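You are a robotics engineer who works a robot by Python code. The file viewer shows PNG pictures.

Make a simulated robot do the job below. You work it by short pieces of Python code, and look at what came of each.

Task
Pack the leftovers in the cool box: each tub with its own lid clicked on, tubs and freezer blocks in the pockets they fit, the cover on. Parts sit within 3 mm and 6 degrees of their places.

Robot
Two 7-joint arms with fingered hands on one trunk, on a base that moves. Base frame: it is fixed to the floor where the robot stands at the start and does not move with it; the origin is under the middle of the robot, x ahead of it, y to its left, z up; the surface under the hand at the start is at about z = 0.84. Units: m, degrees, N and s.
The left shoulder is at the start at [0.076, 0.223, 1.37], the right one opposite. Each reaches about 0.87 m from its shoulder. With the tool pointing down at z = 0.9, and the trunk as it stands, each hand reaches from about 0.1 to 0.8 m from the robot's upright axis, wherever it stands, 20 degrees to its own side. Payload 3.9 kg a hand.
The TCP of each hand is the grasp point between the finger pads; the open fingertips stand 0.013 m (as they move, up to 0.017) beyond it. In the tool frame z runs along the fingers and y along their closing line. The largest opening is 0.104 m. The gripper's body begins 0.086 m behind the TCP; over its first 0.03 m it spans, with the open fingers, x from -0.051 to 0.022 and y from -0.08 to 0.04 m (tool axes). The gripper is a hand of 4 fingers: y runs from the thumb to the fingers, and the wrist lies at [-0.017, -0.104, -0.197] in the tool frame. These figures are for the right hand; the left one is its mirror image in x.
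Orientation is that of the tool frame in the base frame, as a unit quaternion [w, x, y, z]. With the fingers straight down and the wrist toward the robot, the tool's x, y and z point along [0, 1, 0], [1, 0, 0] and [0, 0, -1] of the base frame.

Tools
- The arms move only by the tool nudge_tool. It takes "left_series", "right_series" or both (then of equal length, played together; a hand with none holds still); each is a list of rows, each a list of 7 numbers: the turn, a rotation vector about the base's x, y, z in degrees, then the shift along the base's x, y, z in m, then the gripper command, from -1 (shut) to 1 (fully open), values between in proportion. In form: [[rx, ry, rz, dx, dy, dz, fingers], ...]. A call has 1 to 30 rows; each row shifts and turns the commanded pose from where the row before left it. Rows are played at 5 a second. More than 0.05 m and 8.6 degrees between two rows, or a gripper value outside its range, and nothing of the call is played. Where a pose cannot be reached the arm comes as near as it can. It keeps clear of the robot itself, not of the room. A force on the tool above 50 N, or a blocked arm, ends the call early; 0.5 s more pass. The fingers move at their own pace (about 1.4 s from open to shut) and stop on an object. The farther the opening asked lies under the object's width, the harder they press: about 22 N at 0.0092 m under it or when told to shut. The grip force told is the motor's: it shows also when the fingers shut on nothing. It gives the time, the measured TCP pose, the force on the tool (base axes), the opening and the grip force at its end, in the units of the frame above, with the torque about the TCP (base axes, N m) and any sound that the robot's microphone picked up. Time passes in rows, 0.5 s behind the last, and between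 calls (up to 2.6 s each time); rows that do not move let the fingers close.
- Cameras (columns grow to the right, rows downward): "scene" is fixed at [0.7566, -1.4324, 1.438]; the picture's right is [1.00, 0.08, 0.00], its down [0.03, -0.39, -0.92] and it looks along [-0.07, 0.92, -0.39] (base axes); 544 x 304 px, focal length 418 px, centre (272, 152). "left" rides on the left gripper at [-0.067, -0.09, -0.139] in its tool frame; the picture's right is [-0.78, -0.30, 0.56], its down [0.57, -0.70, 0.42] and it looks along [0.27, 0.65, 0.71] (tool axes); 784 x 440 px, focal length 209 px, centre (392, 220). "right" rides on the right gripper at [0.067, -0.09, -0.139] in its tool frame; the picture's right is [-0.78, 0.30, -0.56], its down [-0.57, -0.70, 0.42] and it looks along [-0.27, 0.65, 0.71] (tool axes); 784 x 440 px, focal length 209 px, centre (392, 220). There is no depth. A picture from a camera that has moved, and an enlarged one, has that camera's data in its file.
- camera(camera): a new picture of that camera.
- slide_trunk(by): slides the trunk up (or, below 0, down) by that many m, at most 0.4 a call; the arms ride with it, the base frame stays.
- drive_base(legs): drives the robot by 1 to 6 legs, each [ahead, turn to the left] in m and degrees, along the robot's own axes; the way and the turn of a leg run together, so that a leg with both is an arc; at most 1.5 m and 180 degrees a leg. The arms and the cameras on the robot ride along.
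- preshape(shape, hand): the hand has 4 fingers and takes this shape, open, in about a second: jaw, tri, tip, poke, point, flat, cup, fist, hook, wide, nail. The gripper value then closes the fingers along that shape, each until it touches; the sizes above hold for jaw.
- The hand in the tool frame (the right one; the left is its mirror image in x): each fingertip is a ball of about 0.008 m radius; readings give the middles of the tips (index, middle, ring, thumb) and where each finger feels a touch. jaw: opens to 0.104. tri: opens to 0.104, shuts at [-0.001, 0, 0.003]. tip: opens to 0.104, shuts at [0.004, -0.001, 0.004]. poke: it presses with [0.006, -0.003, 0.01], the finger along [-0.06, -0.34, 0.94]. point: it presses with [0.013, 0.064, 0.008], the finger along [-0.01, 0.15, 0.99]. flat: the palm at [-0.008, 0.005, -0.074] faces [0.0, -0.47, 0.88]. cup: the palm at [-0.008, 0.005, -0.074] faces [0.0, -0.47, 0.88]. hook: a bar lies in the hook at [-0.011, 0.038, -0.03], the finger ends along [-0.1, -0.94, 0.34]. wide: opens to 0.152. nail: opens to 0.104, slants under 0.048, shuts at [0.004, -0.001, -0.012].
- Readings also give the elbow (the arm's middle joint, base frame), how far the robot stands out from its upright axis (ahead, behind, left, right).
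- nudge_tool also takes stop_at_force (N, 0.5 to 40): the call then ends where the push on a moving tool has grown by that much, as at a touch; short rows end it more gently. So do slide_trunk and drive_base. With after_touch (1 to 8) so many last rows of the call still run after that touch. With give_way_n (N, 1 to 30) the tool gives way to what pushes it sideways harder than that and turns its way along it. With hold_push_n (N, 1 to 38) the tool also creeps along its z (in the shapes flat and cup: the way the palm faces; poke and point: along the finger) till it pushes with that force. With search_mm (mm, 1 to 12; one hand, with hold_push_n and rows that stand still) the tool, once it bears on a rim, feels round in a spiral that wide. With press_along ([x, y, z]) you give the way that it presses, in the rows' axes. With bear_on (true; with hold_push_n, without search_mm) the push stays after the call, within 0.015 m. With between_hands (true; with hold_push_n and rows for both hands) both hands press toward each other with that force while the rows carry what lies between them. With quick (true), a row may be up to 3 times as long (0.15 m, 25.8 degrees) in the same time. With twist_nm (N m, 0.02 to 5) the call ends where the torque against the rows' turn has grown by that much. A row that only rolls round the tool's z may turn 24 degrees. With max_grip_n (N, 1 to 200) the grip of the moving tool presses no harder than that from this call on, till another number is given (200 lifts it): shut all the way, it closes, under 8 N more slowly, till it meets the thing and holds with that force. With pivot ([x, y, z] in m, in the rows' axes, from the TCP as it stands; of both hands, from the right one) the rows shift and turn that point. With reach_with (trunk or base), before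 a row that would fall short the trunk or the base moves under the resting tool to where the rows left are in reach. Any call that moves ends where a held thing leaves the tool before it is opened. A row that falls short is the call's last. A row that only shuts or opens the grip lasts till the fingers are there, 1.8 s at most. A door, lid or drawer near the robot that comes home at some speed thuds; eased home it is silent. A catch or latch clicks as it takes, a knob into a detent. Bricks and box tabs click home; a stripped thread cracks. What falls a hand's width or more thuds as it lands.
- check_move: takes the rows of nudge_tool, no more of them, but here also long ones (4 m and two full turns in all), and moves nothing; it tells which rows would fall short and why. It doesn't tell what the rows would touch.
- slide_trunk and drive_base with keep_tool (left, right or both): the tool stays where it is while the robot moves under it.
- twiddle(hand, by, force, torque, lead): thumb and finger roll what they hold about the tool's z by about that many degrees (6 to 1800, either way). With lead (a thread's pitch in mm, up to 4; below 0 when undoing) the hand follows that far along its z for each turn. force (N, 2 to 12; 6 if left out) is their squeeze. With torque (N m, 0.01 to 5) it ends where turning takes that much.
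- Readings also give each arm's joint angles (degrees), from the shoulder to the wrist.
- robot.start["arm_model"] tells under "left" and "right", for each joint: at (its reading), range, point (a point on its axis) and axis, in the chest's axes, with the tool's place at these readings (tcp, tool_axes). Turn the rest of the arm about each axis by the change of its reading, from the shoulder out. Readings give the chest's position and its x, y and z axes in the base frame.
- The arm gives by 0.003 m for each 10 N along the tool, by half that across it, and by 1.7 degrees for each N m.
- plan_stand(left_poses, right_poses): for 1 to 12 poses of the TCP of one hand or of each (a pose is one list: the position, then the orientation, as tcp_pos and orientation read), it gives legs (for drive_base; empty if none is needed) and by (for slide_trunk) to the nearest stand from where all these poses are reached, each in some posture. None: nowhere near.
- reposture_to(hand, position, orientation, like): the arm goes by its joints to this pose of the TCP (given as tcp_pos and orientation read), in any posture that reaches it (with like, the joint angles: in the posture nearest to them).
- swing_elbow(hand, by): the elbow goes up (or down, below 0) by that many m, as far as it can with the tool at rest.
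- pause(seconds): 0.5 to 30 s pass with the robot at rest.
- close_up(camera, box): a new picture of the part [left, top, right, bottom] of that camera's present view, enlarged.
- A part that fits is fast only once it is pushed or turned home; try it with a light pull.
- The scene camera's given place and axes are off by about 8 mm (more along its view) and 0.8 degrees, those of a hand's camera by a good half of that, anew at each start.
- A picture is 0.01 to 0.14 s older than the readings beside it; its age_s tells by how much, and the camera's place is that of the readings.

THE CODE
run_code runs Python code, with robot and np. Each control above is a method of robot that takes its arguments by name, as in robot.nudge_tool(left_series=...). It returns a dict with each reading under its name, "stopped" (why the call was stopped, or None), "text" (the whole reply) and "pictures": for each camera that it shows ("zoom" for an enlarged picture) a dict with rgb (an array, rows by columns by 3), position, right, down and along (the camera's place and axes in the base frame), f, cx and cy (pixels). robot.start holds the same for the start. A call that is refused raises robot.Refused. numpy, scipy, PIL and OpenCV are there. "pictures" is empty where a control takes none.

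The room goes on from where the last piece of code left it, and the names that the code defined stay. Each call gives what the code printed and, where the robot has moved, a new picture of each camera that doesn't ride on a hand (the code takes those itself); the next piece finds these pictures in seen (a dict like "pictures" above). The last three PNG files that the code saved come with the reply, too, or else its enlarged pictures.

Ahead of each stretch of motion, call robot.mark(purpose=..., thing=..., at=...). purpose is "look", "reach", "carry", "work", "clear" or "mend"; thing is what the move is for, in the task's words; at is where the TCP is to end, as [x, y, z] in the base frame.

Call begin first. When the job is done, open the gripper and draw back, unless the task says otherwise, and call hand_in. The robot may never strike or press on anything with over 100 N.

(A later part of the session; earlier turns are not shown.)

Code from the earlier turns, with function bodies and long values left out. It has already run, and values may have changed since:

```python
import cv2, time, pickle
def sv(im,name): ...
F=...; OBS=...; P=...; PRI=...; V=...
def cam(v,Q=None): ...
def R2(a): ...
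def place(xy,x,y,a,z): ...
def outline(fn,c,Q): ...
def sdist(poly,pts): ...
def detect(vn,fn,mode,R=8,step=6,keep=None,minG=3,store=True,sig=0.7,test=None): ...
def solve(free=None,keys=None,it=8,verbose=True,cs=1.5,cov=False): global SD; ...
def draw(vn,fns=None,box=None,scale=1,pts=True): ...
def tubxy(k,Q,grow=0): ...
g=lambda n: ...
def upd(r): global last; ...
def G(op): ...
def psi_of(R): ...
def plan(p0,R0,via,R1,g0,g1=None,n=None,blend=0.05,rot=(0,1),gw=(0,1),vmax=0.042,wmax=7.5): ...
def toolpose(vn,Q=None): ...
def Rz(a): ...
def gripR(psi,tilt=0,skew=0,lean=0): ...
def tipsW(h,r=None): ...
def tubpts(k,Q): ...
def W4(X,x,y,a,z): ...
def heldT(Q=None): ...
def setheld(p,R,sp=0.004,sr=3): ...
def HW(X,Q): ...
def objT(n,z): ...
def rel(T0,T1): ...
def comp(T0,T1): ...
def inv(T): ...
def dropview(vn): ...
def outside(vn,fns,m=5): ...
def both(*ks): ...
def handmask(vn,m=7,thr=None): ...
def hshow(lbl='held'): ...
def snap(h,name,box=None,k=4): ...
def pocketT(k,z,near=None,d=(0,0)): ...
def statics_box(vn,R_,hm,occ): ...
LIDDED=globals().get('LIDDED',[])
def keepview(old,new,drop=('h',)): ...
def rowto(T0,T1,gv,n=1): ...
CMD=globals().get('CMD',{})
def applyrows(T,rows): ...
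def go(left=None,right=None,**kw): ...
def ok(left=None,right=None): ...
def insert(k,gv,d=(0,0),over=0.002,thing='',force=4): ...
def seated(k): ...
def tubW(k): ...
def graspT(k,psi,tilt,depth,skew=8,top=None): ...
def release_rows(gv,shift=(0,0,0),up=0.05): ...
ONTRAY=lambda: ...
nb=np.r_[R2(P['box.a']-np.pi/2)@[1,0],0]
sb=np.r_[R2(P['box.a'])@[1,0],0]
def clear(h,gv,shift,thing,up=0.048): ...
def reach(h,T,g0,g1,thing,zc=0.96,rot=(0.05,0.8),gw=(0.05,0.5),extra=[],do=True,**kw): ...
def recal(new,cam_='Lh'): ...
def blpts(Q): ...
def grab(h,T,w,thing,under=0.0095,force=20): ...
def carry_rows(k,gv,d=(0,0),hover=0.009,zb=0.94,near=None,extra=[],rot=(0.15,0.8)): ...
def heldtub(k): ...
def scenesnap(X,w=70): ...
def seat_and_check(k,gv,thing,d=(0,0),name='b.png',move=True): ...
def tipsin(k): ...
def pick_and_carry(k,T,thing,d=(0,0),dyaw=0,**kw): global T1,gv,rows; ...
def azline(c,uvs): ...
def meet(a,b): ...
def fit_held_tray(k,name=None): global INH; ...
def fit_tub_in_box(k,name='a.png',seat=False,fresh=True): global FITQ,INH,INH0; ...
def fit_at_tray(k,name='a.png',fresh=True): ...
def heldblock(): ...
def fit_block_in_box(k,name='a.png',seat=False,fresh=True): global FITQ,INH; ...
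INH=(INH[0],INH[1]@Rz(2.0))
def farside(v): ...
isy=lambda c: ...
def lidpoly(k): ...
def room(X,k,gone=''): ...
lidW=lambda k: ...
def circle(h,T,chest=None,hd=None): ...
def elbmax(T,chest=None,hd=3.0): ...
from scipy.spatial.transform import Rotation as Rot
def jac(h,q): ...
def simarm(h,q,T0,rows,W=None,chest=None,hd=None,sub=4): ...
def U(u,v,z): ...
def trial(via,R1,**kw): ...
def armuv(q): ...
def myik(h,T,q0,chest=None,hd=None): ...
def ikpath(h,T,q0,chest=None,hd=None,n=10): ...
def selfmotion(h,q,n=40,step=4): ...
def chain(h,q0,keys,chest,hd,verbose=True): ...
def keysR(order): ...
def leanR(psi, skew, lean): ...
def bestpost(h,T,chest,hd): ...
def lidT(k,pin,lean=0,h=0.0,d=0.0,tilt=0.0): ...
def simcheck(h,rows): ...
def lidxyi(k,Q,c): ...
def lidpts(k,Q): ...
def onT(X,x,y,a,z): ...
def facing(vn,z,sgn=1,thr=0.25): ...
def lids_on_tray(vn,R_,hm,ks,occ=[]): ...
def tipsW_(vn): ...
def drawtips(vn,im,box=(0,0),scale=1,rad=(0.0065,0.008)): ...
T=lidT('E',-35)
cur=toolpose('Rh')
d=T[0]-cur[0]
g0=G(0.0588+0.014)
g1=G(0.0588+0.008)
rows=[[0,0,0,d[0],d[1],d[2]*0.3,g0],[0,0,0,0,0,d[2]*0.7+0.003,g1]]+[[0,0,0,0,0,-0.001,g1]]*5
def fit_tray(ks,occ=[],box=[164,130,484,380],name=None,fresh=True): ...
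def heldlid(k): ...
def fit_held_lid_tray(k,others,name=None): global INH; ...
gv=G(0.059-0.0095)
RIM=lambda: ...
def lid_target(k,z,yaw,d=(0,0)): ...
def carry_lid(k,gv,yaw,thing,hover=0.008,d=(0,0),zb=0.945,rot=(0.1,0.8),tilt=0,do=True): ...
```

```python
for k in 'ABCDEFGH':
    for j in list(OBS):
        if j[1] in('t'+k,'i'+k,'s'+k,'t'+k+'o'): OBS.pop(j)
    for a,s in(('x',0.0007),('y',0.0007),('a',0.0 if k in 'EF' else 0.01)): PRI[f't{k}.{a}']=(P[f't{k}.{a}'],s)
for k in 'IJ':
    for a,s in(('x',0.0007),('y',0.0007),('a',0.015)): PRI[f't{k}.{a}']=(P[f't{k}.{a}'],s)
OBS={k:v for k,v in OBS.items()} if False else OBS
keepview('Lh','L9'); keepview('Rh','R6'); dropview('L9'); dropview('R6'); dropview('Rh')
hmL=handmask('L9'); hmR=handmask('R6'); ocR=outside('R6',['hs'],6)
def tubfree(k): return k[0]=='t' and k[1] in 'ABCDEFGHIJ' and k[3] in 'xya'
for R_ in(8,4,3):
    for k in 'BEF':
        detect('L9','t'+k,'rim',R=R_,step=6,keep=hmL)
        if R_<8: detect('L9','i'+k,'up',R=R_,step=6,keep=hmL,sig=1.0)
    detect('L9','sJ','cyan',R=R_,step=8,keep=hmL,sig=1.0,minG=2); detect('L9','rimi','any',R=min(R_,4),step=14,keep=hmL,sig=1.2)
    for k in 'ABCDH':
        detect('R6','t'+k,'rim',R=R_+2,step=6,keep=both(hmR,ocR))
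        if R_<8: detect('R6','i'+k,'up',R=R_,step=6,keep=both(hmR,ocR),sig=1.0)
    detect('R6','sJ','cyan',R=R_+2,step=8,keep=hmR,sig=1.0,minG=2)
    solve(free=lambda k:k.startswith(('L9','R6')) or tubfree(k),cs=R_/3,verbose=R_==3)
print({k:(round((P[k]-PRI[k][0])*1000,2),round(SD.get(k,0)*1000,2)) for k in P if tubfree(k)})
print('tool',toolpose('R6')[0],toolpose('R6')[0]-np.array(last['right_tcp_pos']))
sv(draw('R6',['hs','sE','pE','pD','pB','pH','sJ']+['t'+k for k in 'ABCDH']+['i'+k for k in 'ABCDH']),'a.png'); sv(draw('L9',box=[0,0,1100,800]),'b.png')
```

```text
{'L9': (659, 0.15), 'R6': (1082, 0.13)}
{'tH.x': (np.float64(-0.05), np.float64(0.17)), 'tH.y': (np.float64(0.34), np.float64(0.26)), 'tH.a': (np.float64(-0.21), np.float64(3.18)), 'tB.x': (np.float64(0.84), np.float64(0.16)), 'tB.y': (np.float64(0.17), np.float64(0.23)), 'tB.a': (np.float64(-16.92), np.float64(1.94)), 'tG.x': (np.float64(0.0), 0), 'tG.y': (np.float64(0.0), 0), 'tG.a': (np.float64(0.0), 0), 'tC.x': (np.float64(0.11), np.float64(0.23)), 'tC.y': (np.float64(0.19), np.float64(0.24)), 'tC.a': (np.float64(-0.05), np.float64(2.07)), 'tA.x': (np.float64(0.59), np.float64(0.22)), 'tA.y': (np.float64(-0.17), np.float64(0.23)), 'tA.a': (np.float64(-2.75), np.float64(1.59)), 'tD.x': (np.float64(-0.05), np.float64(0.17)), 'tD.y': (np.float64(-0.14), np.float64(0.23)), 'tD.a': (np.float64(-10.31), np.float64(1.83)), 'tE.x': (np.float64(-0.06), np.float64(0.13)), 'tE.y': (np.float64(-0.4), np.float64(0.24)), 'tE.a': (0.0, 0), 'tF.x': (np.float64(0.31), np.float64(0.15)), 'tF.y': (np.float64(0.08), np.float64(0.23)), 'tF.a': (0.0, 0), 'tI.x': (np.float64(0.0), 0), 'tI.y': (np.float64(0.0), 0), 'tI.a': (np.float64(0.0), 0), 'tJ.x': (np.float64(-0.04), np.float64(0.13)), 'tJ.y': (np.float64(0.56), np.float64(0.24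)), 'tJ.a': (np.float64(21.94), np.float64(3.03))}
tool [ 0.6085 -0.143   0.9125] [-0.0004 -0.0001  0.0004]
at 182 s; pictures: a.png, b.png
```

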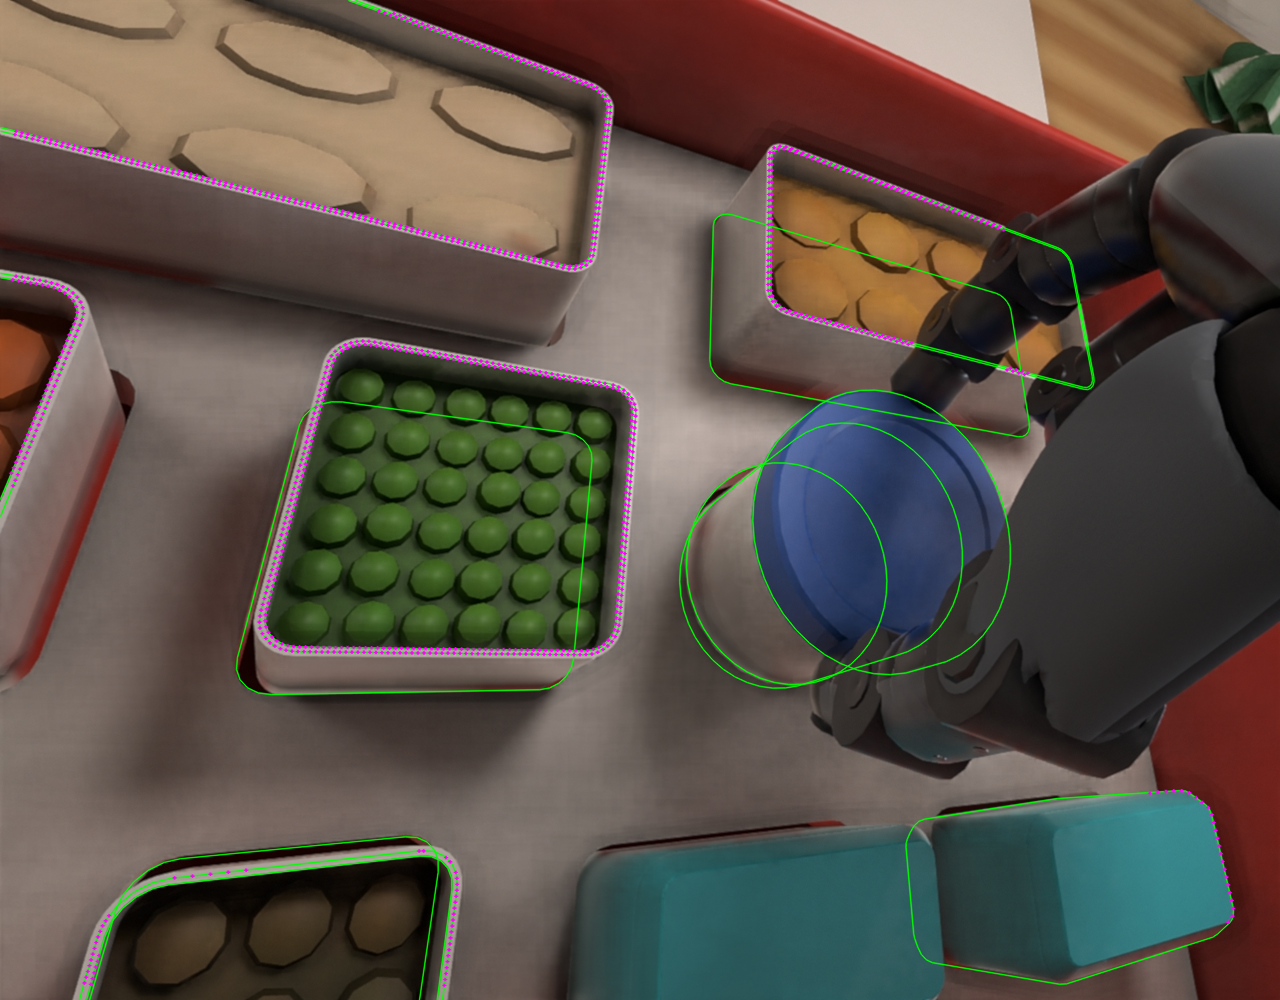

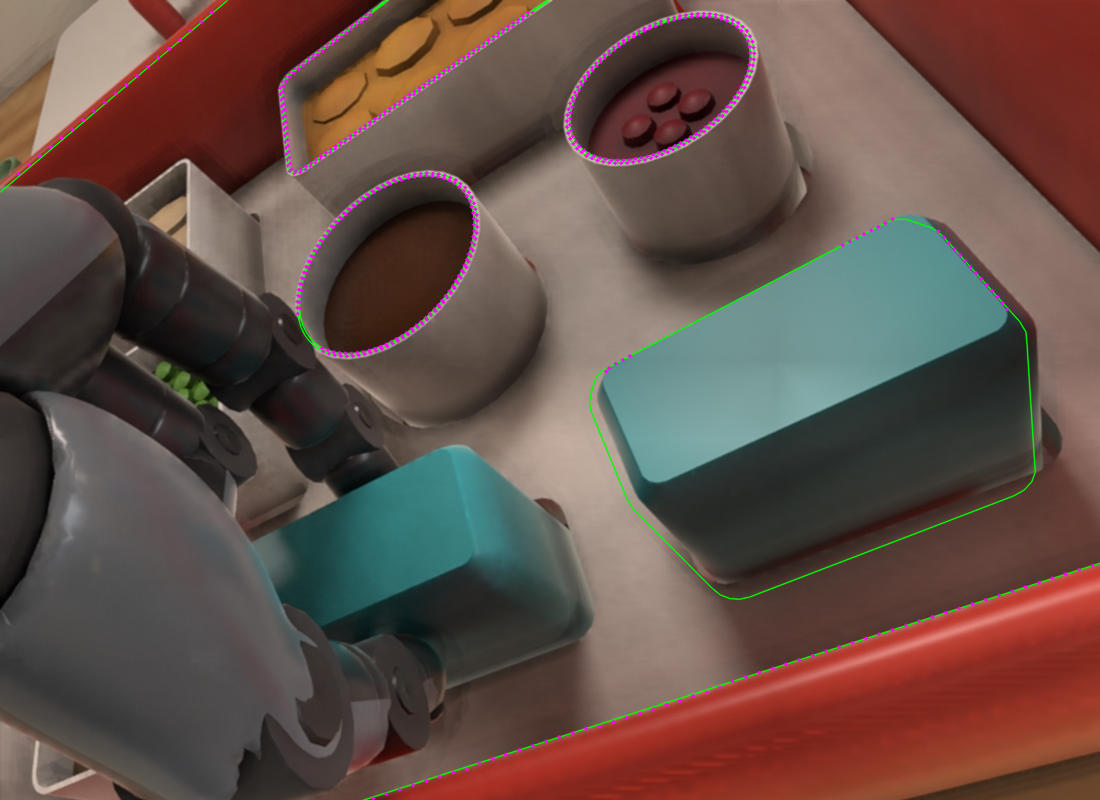

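```python
for v in('L9','R6'): OBS.pop((v,'sJ'),None)
for a in 'xya': P['tJ.'+a]=PRI['tJ.'+a][0]
solve(free=lambda k:k.startswith(('L9','R6')) or tubfree(k),cs=1)
F['insK']=None; F.pop('insK')
def sidefeat(k): return lambda Q:(np.vstack([place(tubxy(k,Q,Q['tub.t']/2),Q[f't{k}.x'],Q[f't{k}.y'],Q[f't{k}.a'],z) for z in(Q['ins.z'],Q['flo.z']+Q['tub.h'])]),True)
for k in 'ABCDEFGH': F['u'+k]=sidefeat(k)
for a in 'tr':
    for i in range(3): P[f'Rh.{a}{i}']=P[f'R6.{a}{i}']
setheld(*comp(toolpose('Rh'),INH),0.001,2); PRI['h.a']=(P['h.a'],0)
scenesnap(heldT()[0]); print(V['Sh']['rgb'].shape, V['Sh']['f'], V['Sh'].get('own'))
sv(draw('Sh',['hs','uE','tB','tD','tF','tA','wallR'],scale=3),'b.png')
sv(draw('Rh',['hs','hr','ht','uE'],box=[660,340,1060,740],scale=3),'a.png')
```

```text
{'L9': (632, 0.15), 'R6': (1058, 0.11)}
(608, 1088, 3) 6491.0 False
at 182 s; pictures: b.png, a.png
```

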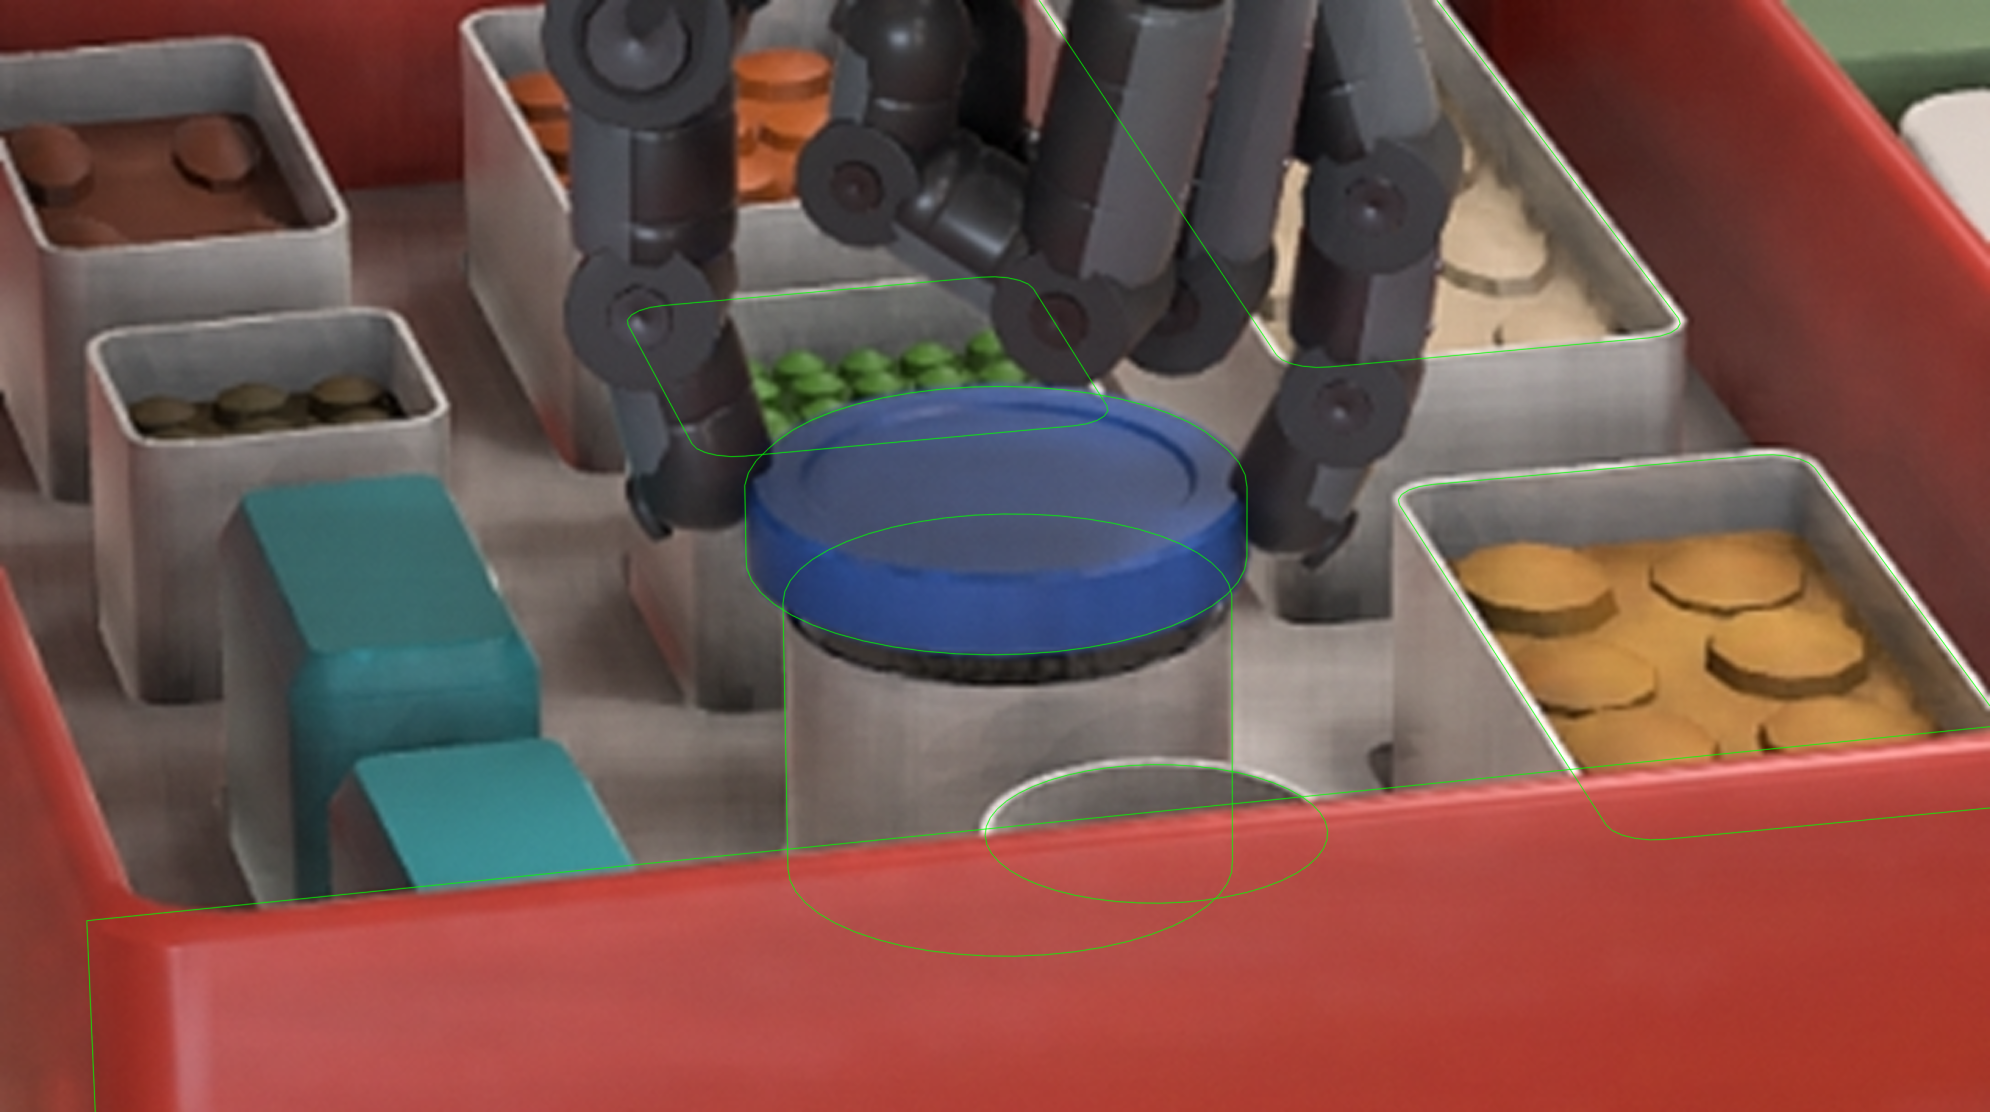

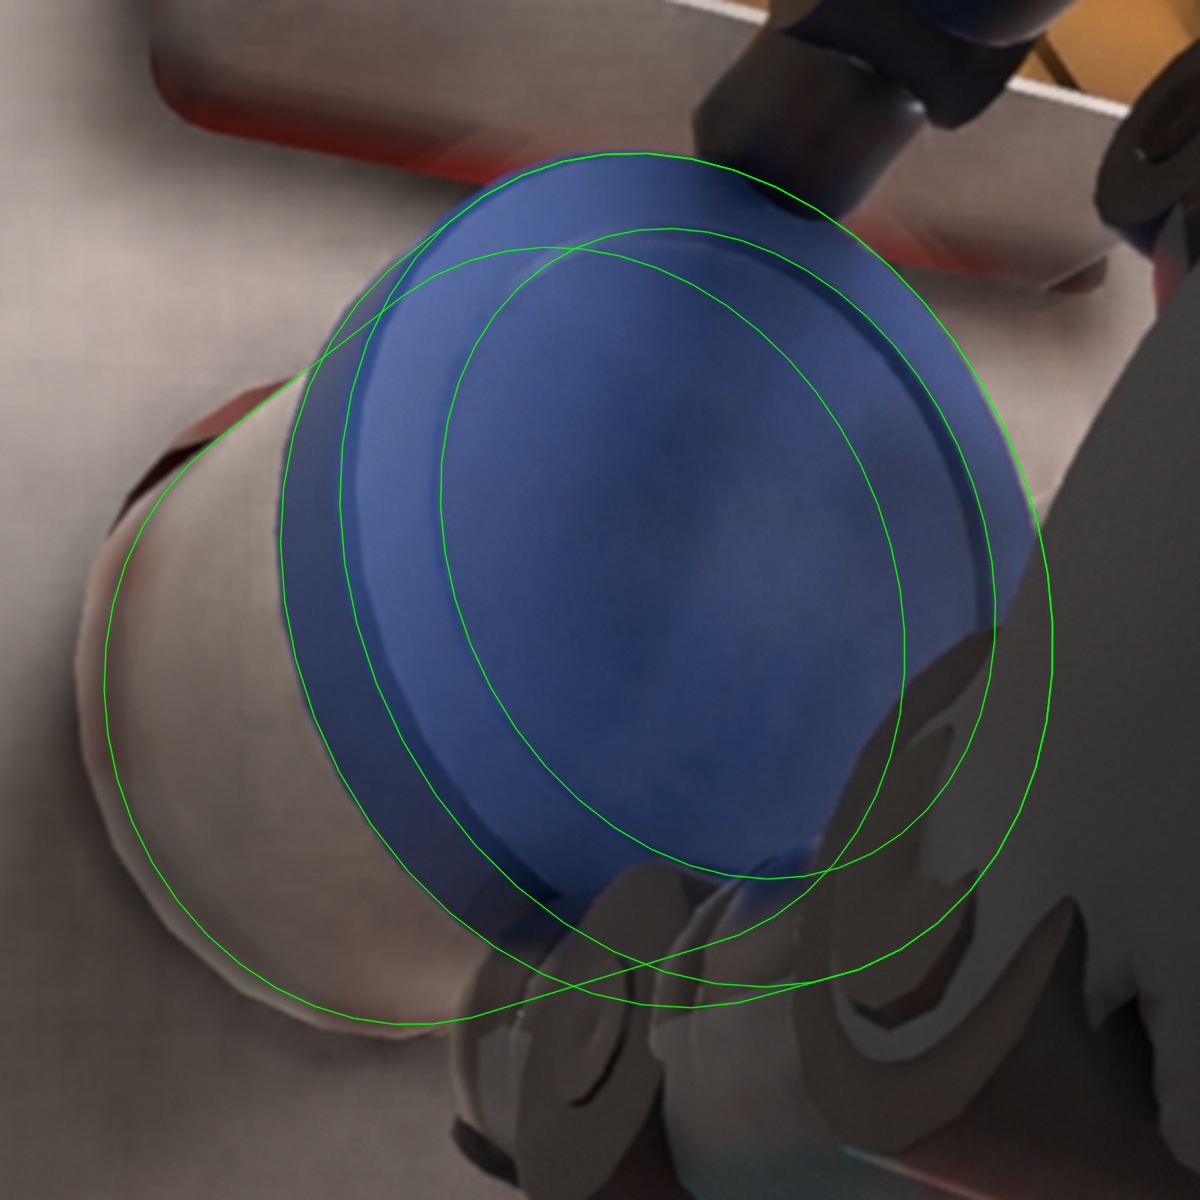

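```python
BOXA=lambda:P['box.a']-np.pi/2
def statics_R(vn,R_,hm,occ,skip=''):
    oc=outside(vn,occ+['c'+j for j in LIDDED],6)
    for j in 'ABCDEFGH':
        if j in skip: continue
        if j in LIDDED:
            detect(vn,'c'+j,'blue',R=R_,step=8,keep=both(hm,outside(vn,occ,6),facing(vn,0.898,-1)),sig=1.0)
        else:
            detect(vn,'t'+j,'rim',R=R_,step=6,keep=both(hm,oc))
            if R_<8: detect(vn,'i'+j,'up',R=R_,step=6,keep=both(hm,oc),sig=1.0)
def fit_lid_box(k,name='a.png',fresh=True,sp=0.001,sr=2,box=[164,130,484,380],keepas=None):
    global INH,OFF
    if fresh: snap('right','Rh',box)
    else: dropview('Rh')
    hm=handmask('Rh')
    for R_ in(14,5,3):
        setheld(*comp(toolpose('Rh'),INH),sp,sr); statics_R('Rh',R_,hm,['hs'],skip=k)
        solve(free=lambda q:q.startswith('Rh'),cs=R_/2.5,verbose=False)
    setheld(*comp(toolpose('Rh'),INH),sp,sr)
    if k in 'EF': PRI['h.a']=(P['h.a'],0)
    if fresh: scenesnap(heldT()[0])
    dropview('Sh'); sm=lambda p,n:sdist(outline('wallR',cam('Sh'),P),p)>6
    for R_ in(10,5,3):
        detect('Rh','hs','blue',R=R_,step=6,keep=hm,sig=1.0); detect('Sh','hs','blue',R=R_,step=6,keep=sm,sig=1.5)
        solve(free=lambda q:q.startswith(('Rh','h.')),cs=R_/3,verbose=R_==3)
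    hshow(); p,R=heldT(); INH=rel(toolpose('Rh'),heldT()); OFF=(p[:2]-g('t'+k))@R2(BOXA())
    dy=0 if k in 'EF' else (np.degrees(P['h.a']-P[f't{k}.a'])+45)%90-45
    print('in hand',INH[0],'tool',toolpose('Rh')[0],'-cmd',((toolpose('Rh')[0]-CMD['right'][0])*1000).round(1))
    print('off tub (depth,side) mm',(OFF*1000).round(2),'yaw %.2f'%dy,'bottom over rim %.1f'%((p[2]-RIM())*1000),'far edge up %.2f left edge up %.2f deg'%(np.degrees(-R[:,2]@nb),np.degrees(-R[:,2]@sb)))
    a=draw('Rh',None); a2=draw('Sh',['hs','u'+k]); sv(np.vstack([a[100:900,150:1238],a2[:,:1088]]),name); dropview('Sh')
fit_lid_box('E',fresh=False)
```

```text
{'Rh': (1129, 0.11), 'Sh': (103, 0.36)}
held [ 607.7 -138.9  900.9] yaw 34.66 roll 0.71 pitch -0.10 sd [0.09 0.07 0.07 0.   0.18 0.26]
in hand [ 0.004  -0.0014  0.0118] tool [ 0.6085 -0.1431  0.9127] -cmd [-1.3 -0.5 -2.4]
off tub (depth,side) mm [-1.01  0.47] yaw 0.00 bottom over rim 5.5 far edge up -0.10 left edge up 0.71 deg
at 182 s; pictures: a.png
```

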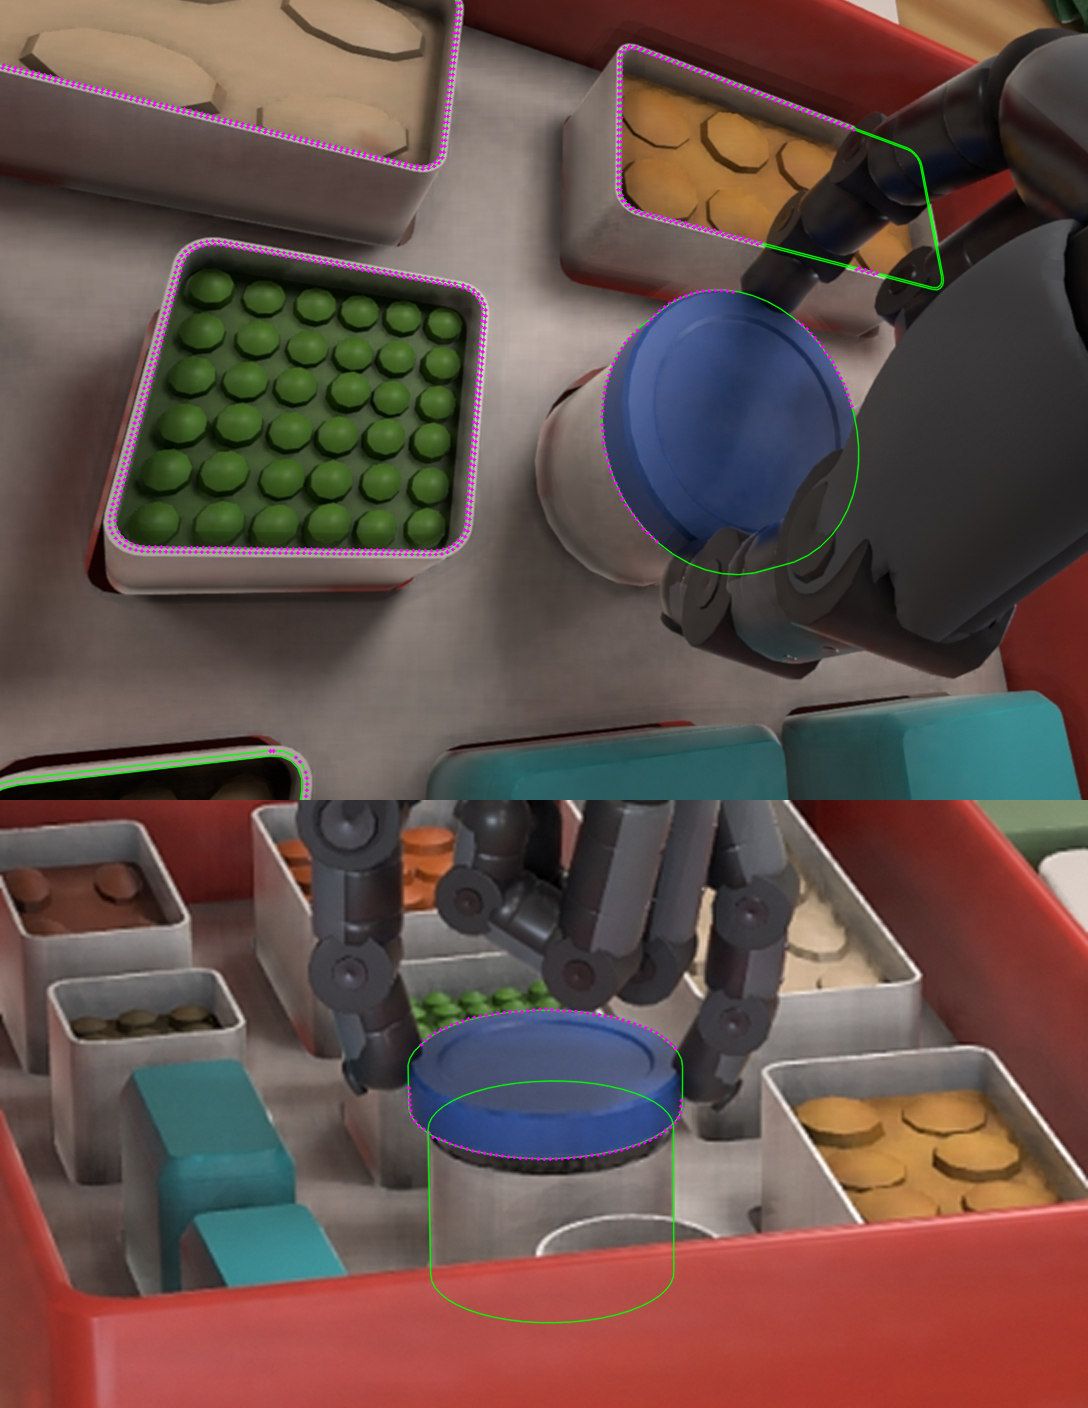

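```python
def set_lid(k,gv,thing,depth=0.009,force=3,yaw=True,d=(0,0),step=0.0015,level=True):
    p,R=heldT(); a=P['h.a'] if k in 'EF' else P[f't{k}.a']+np.pi/2*np.round((P['h.a']-P[f't{k}.a'])/(np.pi/2))
    Tl=lid_target(k,min(p[2],RIM()+0.0035),np.degrees(a),d)
    T1=comp(Tl,inv(INH)); rows=list(rowto(toolpose('Rh'),T1,gv,1)); tot=Tl[0][2]-RIM()+depth; n=int(np.ceil(tot/step))
    print('corr',np.round(rows[0][:3],2),np.round(np.array(rows[0][3:6])*1000,1)); rows+=[[0,0,0,0,0,-tot/n,gv]]*n
    robot.mark(purpose='carry',thing=thing,at=applyrows(CMD['right'],rows)[0].tolist()); return go(right=rows,stop_at_force=force)
r=set_lid('E',gv,'lid of the round soup tub')
fit_lid_box('E',sp=0.0015)
```

```text
corr [-0.64 -0.32 -0.  ] [ 1.   0.  -1.9]
right t=184.6 [ 0.611  -0.143   0.8995] psi -8.03 tilt [-0.05 -0.65] F [0.9, 0.8, 1.9] T [0.0, 0.02, 0.01] open 0.053 grip 8.9 elbow uv [ 0.148 -0.426  1.008] q [-5.3, 12.7, -40.7, 117.4, -25.3, -85.6, 56.9]
   > right_touch: [[0.0088, 0.0269, 0.0037], -, -, [-0.0004, -0.031, 0.0034]]
   > right joints allow a turn about the tool's z of: [40.0, -280.0]
   > stopped in row 10 (right hand): the force on the tool changed by as much as was asked; the commanded pose now lies on the row's line, as far along as the tool got
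{'Rh': (1114, 0.13), 'Sh': (106, 0.3)}
held [ 609.  -138.9  889.5] yaw 34.67 roll -0.17 pitch -0.20 sd [0.09 0.07 0.07 0.   0.18 0.27]
in hand [ 0.0041 -0.0015  0.0113] tool [ 0.61   -0.1431  0.9009] -cmd [-1.  -0.1  1.4]
off tub (depth,side) mm [ 0.26 -0.03] yaw 0.00 bottom over rim -6.0 far edge up 0.24 left edge up -0.11 deg
at 185 s; pictures: scene, a.png
```

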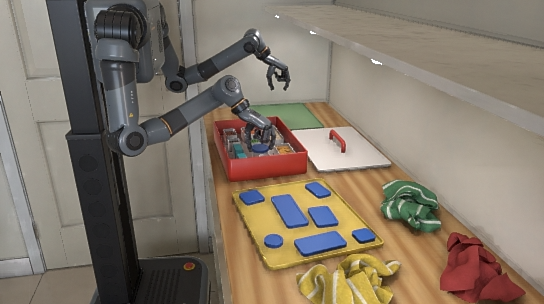

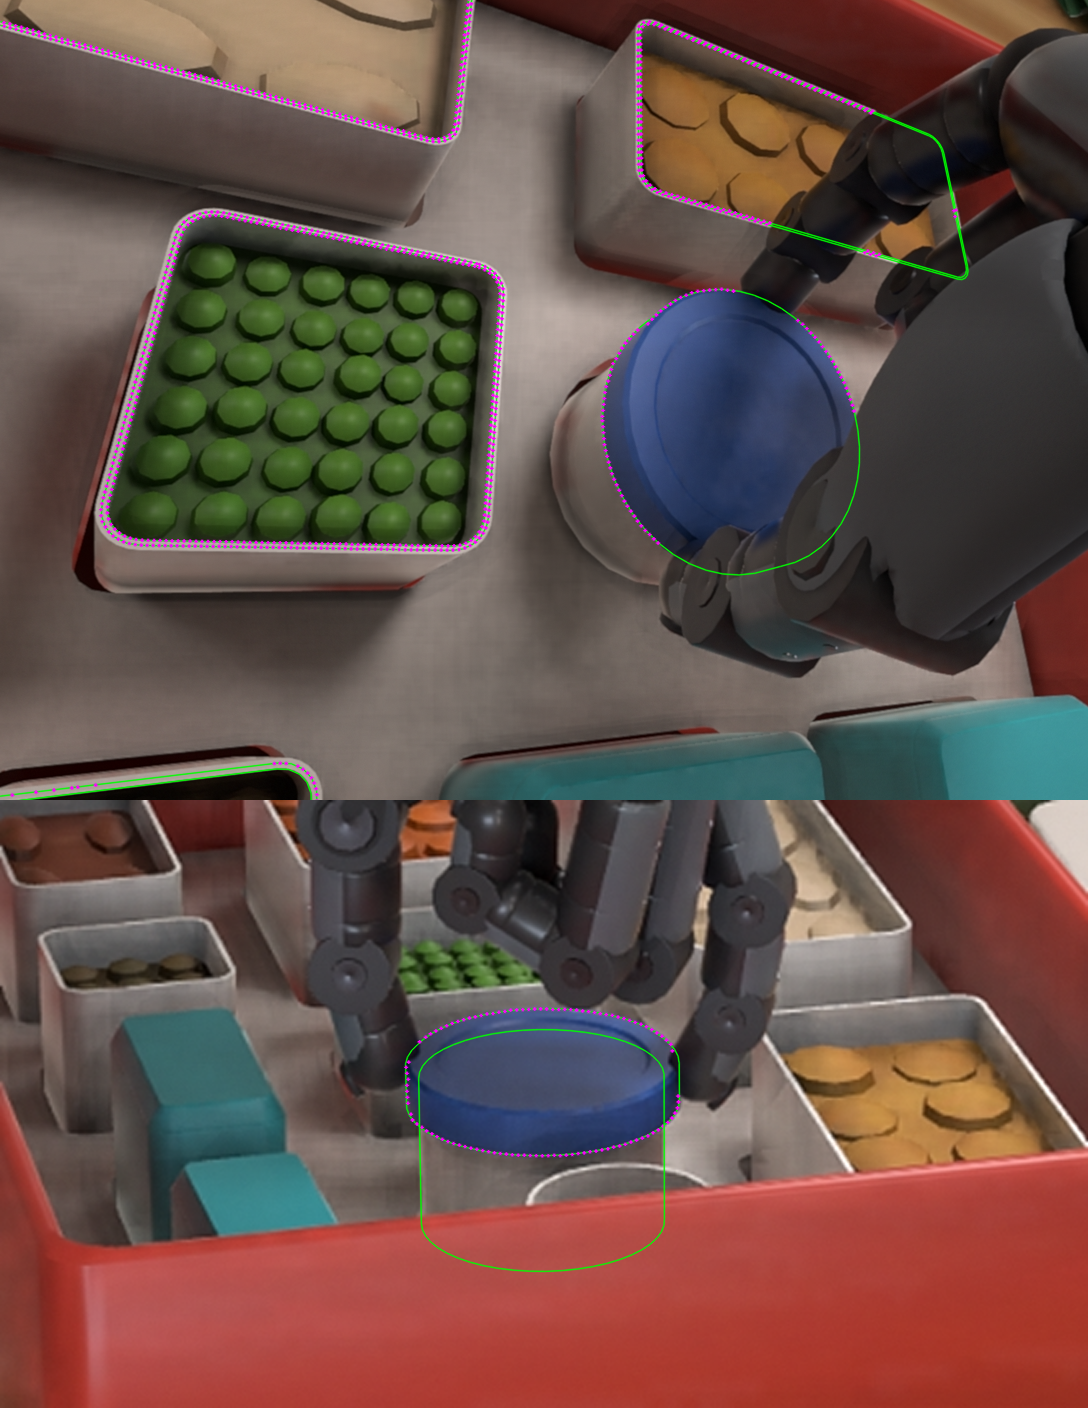

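```python
gp=G(0.059-0.014)
rows=[[0,0,0,0,0,-0.001,gp]]*8
robot.mark(purpose='work',thing='lid of the round soup tub',at=applyrows(CMD['right'],rows)[0].tolist())
r=go(right=rows,stop_at_force=18); print([l for l in r['text'].split('\n') if 'sound' in l.lower() or 'click' in l.lower()])
fit_lid_box('E',sp=0.003)
```

```text
right t=186.5 [ 0.6098 -0.1433  0.8953] psi -8.19 tilt [-0.27 -0.39] F [-0.3, -0.9, 6.3] T [0.0, -0.01, -0.04] open 0.0507 grip 13.6 elbow uv [ 0.15  -0.422  1.004] q [-5.6, 12.8, -40.7, 116.7, -25.6, -84.6, 57.4]
   > right_touch: [[0.0096, 0.0254, 0.0031], -, -, [-0.0005, -0.0308, 0.0021]]
   > right joints allow a turn about the tool's z of: [40.0, -280.0]
   meas-cmd mm [-1.2 -0.3  3.8]
[]
{'Rh': (1084, 0.14), 'Sh': (37, 0.29)}
held [ 609.1 -139.5  888.8] yaw 34.63 roll -0.73 pitch 1.53 sd [0.12 0.17 0.23 0.   0.34 0.58]
in hand [ 0.0033 -0.0013  0.0072] tool [ 0.6099 -0.1429  0.8961] -cmd [-1.1  0.1  4.6]
off tub (depth,side) mm [ 0.17 -0.58] yaw 0.00 bottom over rim -6.7 far edge up -1.28 left edge up -1.11 deg
at 187 s; pictures: scene, a.png
```

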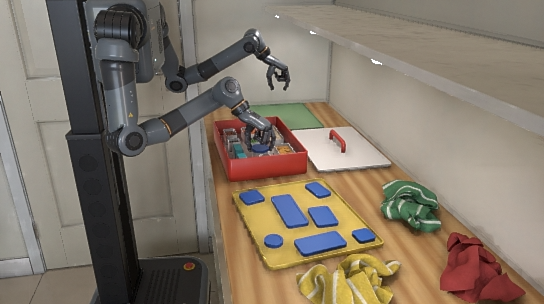

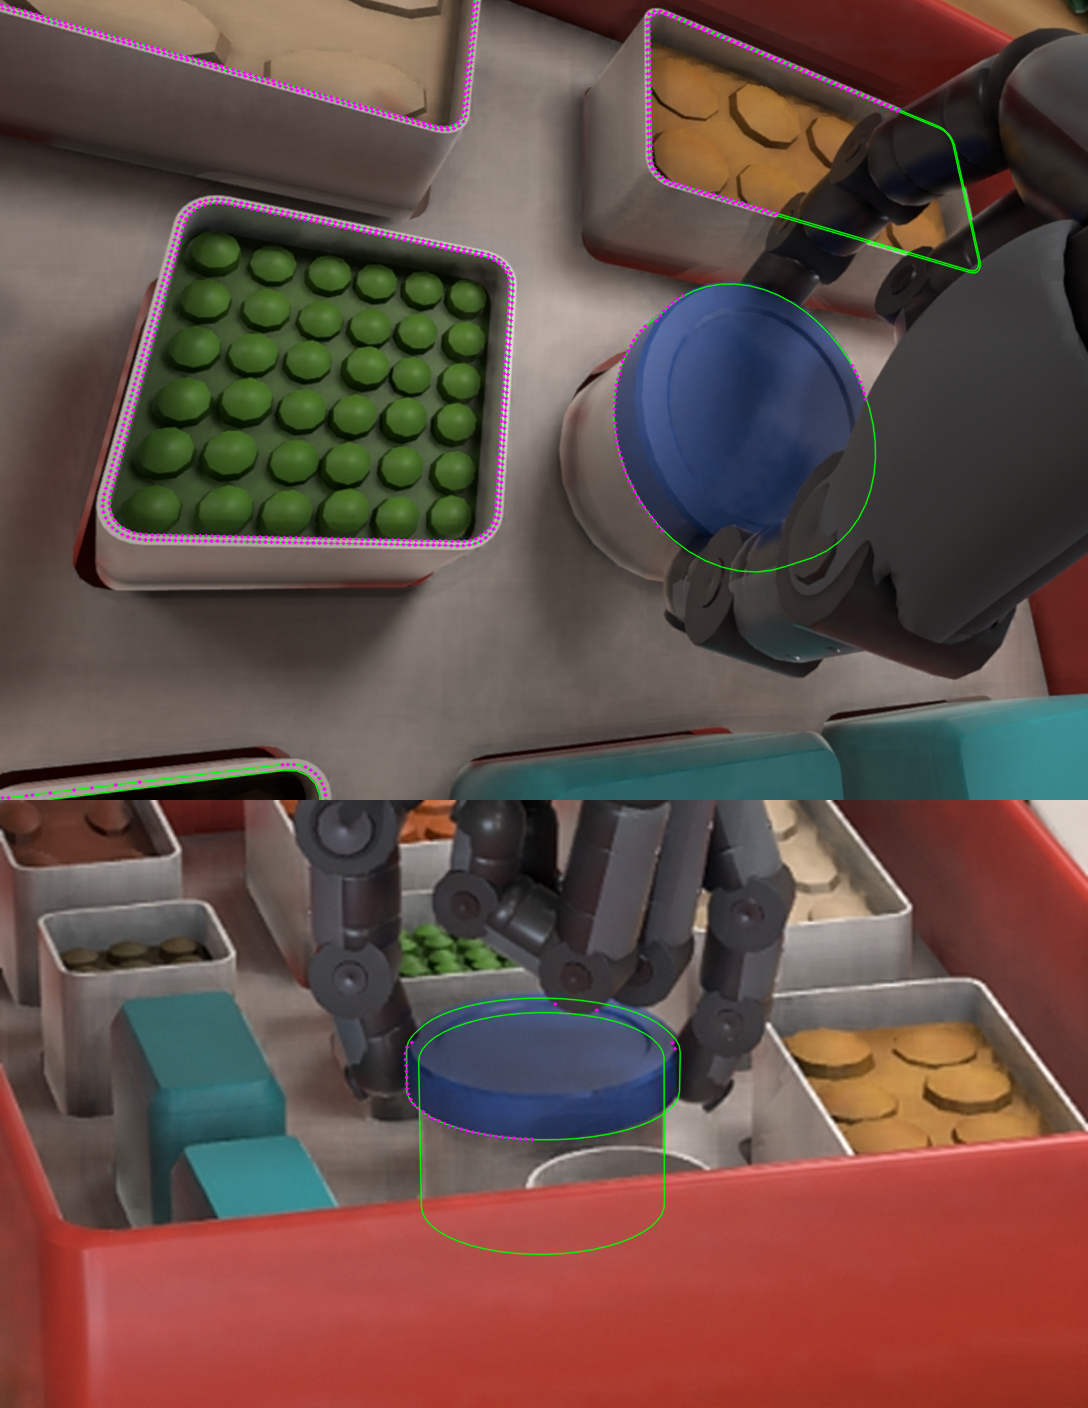

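```python
INH=rel(toolpose('Rh'),(np.array([0.609,-0.1389,0.8895]),Rz(34.67)))
fit_lid_box('E',fresh=False,sp=0.002)
print(last['text'])
```

```text
{'Rh': (1109, 0.14), 'Sh': (96, 0.25)}
held [ 609.1 -139.   889.3] yaw 34.67 roll -0.09 pitch 0.02 sd [0.08 0.08 0.07 0.   0.18 0.27]
in hand [ 0.0038 -0.0015  0.0067] tool [ 0.61   -0.1429  0.8961] -cmd [-1.   0.1  4.6]
off tub (depth,side) mm [ 0.24 -0.13] yaw 0.00 bottom over rim -6.1 far edge up 0.01 left edge up -0.09 deg
time: 186.5
left_tcp_pos: [0.6413, 0.2813, 0.9944]
left_orientation: [0.002, 0.619, 0.785, 0.001]
left_force: [-0.1, 0.2, 0.3]
left_wrist_torque: [-0.01, -0.04, 0.01]
left_opening: 0.0378
left_finger_force: 0.0
left_shape: tip
left_fingertips: [[-0.0087, 0.0251, 0.0036], [0.0106, -0.0038, -0.0463], [0.0302, -0.0066, -0.0536], [0.0001, -0.026, 0.0019]]
left_joint angles: [7.2, 22.8, -3.1, 116.8, 14.8, -84.8, 17.8]
left_elbow: [0.2283, 0.2346, 1.033]
right_tcp_pos: [0.6098, -0.1433, 0.8953]
right_orientation: [0.004, 0.756, 0.655, -0.001]
right_force: [-0.3, -0.9, 6.3]
right_wrist_torque: [0.0, -0.01, -0.04]
right_opening: 0.0507
right_finger_force: 13.6
right_shape: tip
right_fingertips: [[0.0102, 0.0315, 0.0037], [-0.0115, -0.0021, -0.0572], [-0.0299, -0.0036, -0.0654], [-0.0006, -0.0367, 0.002]]
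right_touch: [[0.0096, 0.0254, 0.0031], -, -, [-0.0005, -0.0308, 0.0021]]
right_joint angles: [-5.6, 12.8, -40.7, 116.7, -25.6, -84.6, 57.4]
right_elbow: [0.2586, -0.3655, 1.0038]
right joints allow a turn about the tool's z of: [40.0, -280.0]
trunk travel left (down, up): [-0.746, 0.194]
robot x, y, heading: [0.1485, -0.1146, 9.6]
stands out: [0.605, 0.241, 0.4, 0.337]
chest position: [0.1486, -0.1148, 1.2937]
chest axes: [[0.985, 0.1727, 0.0004], [-0.1727, 0.985, -0.0001], [-0.0005, 0.0001, 1.0]]
stops so far: 3
at 187 s; pictures: a.png
```

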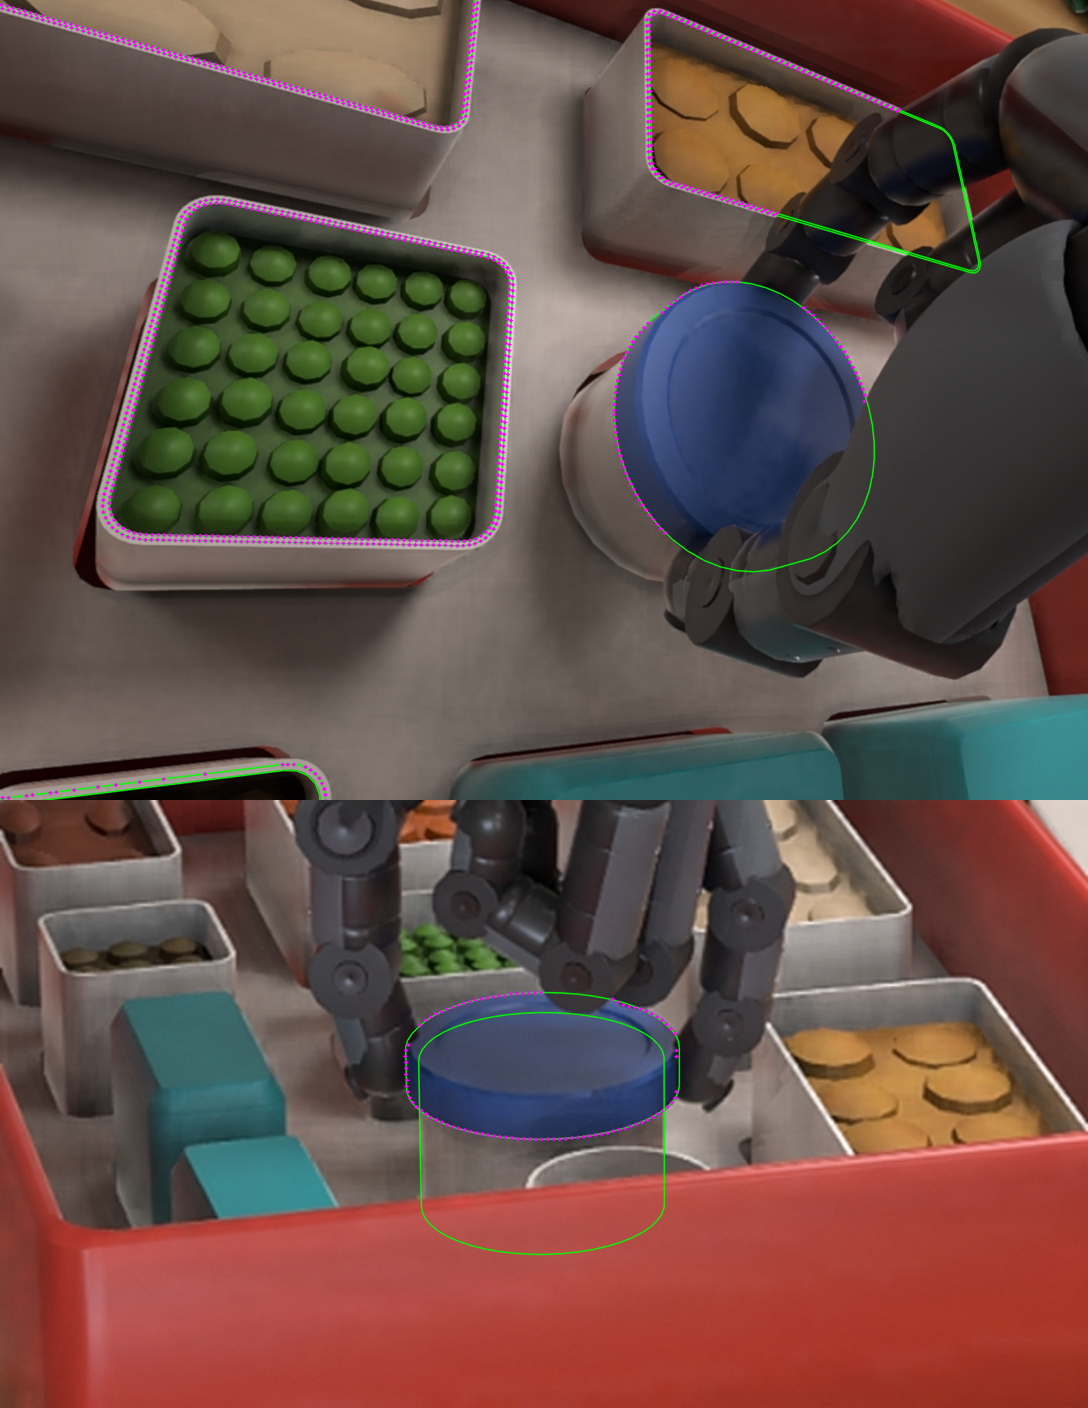

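```python
def sounds(r): return [l for l in r['text'].split('\n') if any(w in l.lower() for w in('sound','click','thud','heard'))]
go_=G(0.063); cur=toolpose('Rh')[0]; zc=CMD['right'][0][2]
top=P['h.z']+P['lid.h']; zt=top+0.0116      # TCP height at which the tips touch the lid's top
dxy=np.r_[g('tE'),0]-toolpose('Rh')[1]@np.array([0.004,-0.001,0])-cur; dxy[2]=0
up=zt+0.006-zc; print(zt,up,dxy)
rows=[[0,0,0,0,0,0.003,go_],[0,0,0,0,0,0,go_],[0,0,0,0,0,(up-0.003)*0.6,go_],[0,0,0,dxy[0],dxy[1],(up-0.003)*0.4,go_],[0,0,0,0,0,0,-1]]
robot.mark(purpose='work',thing='lid of the round soup tub',at=[float(cur[0]),float(cur[1]),zt]); r=go(right=rows); print(sounds(r),last['right_fingertips'])
rows=[[0,0,0,0,0,-0.003,-1]]*2+[[0,0,0,0,0,-0.0015,-1]]*10
r=go(right=rows,stop_at_force=20); print(sounds(r),last['right_fingertips'])
z=robot.close_up(camera='scene',box=[215,122,305,172])['pictures']['zoom']; sv(cv2.resize(z['rgb'],None,fx=2.5,fy=2.5,interpolation=cv2.INTER_CUBIC),'a.png')
```

```text
0.9111375641120951 0.025637564112095168 [-0.0007 -0.0002  0.    ]
right t=190.8 [ 0.6105 -0.1442  0.9192] psi -8.03 tilt [-0.12 -0.56] F [-0.5, 0.1, -0.3] T [0.0, 0.0, 0.03] open 0.0 grip 10.8 elbow uv [ 0.149 -0.422  1.004] q [-4.7, 12.0, -40.3, 119.8, -25.2, -88.5, 55.1]
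   > right joints allow a turn about the tool's z of: [40.0, -280.0]
   meas-cmd mm [ 0.2 -1.   2.1]
[] [[0.0065, 0.004, 0.0046], [-0.0114, -0.0043, -0.0463], [-0.0304, -0.0068, -0.0541], [0.0002, -0.008, 0.0027]]
right t=193.5 [ 0.6082 -0.1433  0.9055] psi -8.27 tilt [-0.52 -0.45] F [-2.7, -1.9, 15.5] T [-0.06, 0.0, 0.02] open 0.0 grip 19.8 elbow uv [ 0.148 -0.424  1.008] q [-5.6, 12.3, -40.6, 117.9, -26.0, -85.7, 56.5]
   > right_touch: [-, -, -, [-0.0008, 0.0004, 0.0008]]
   > right joints allow a turn about the tool's z of: [40.0, -280.0]
   > heard: snap
   meas-cmd mm [-2.1 -0.1  9.4]
['heard: snap'] [[0.0063, -0.0095, -0.0012], [-0.0115, -0.0018, -0.057], [-0.0299, -0.0044, -0.0649], [-0.0048, 0.0029, -0.002]]
at 194 s; pictures: scene, a.png
```

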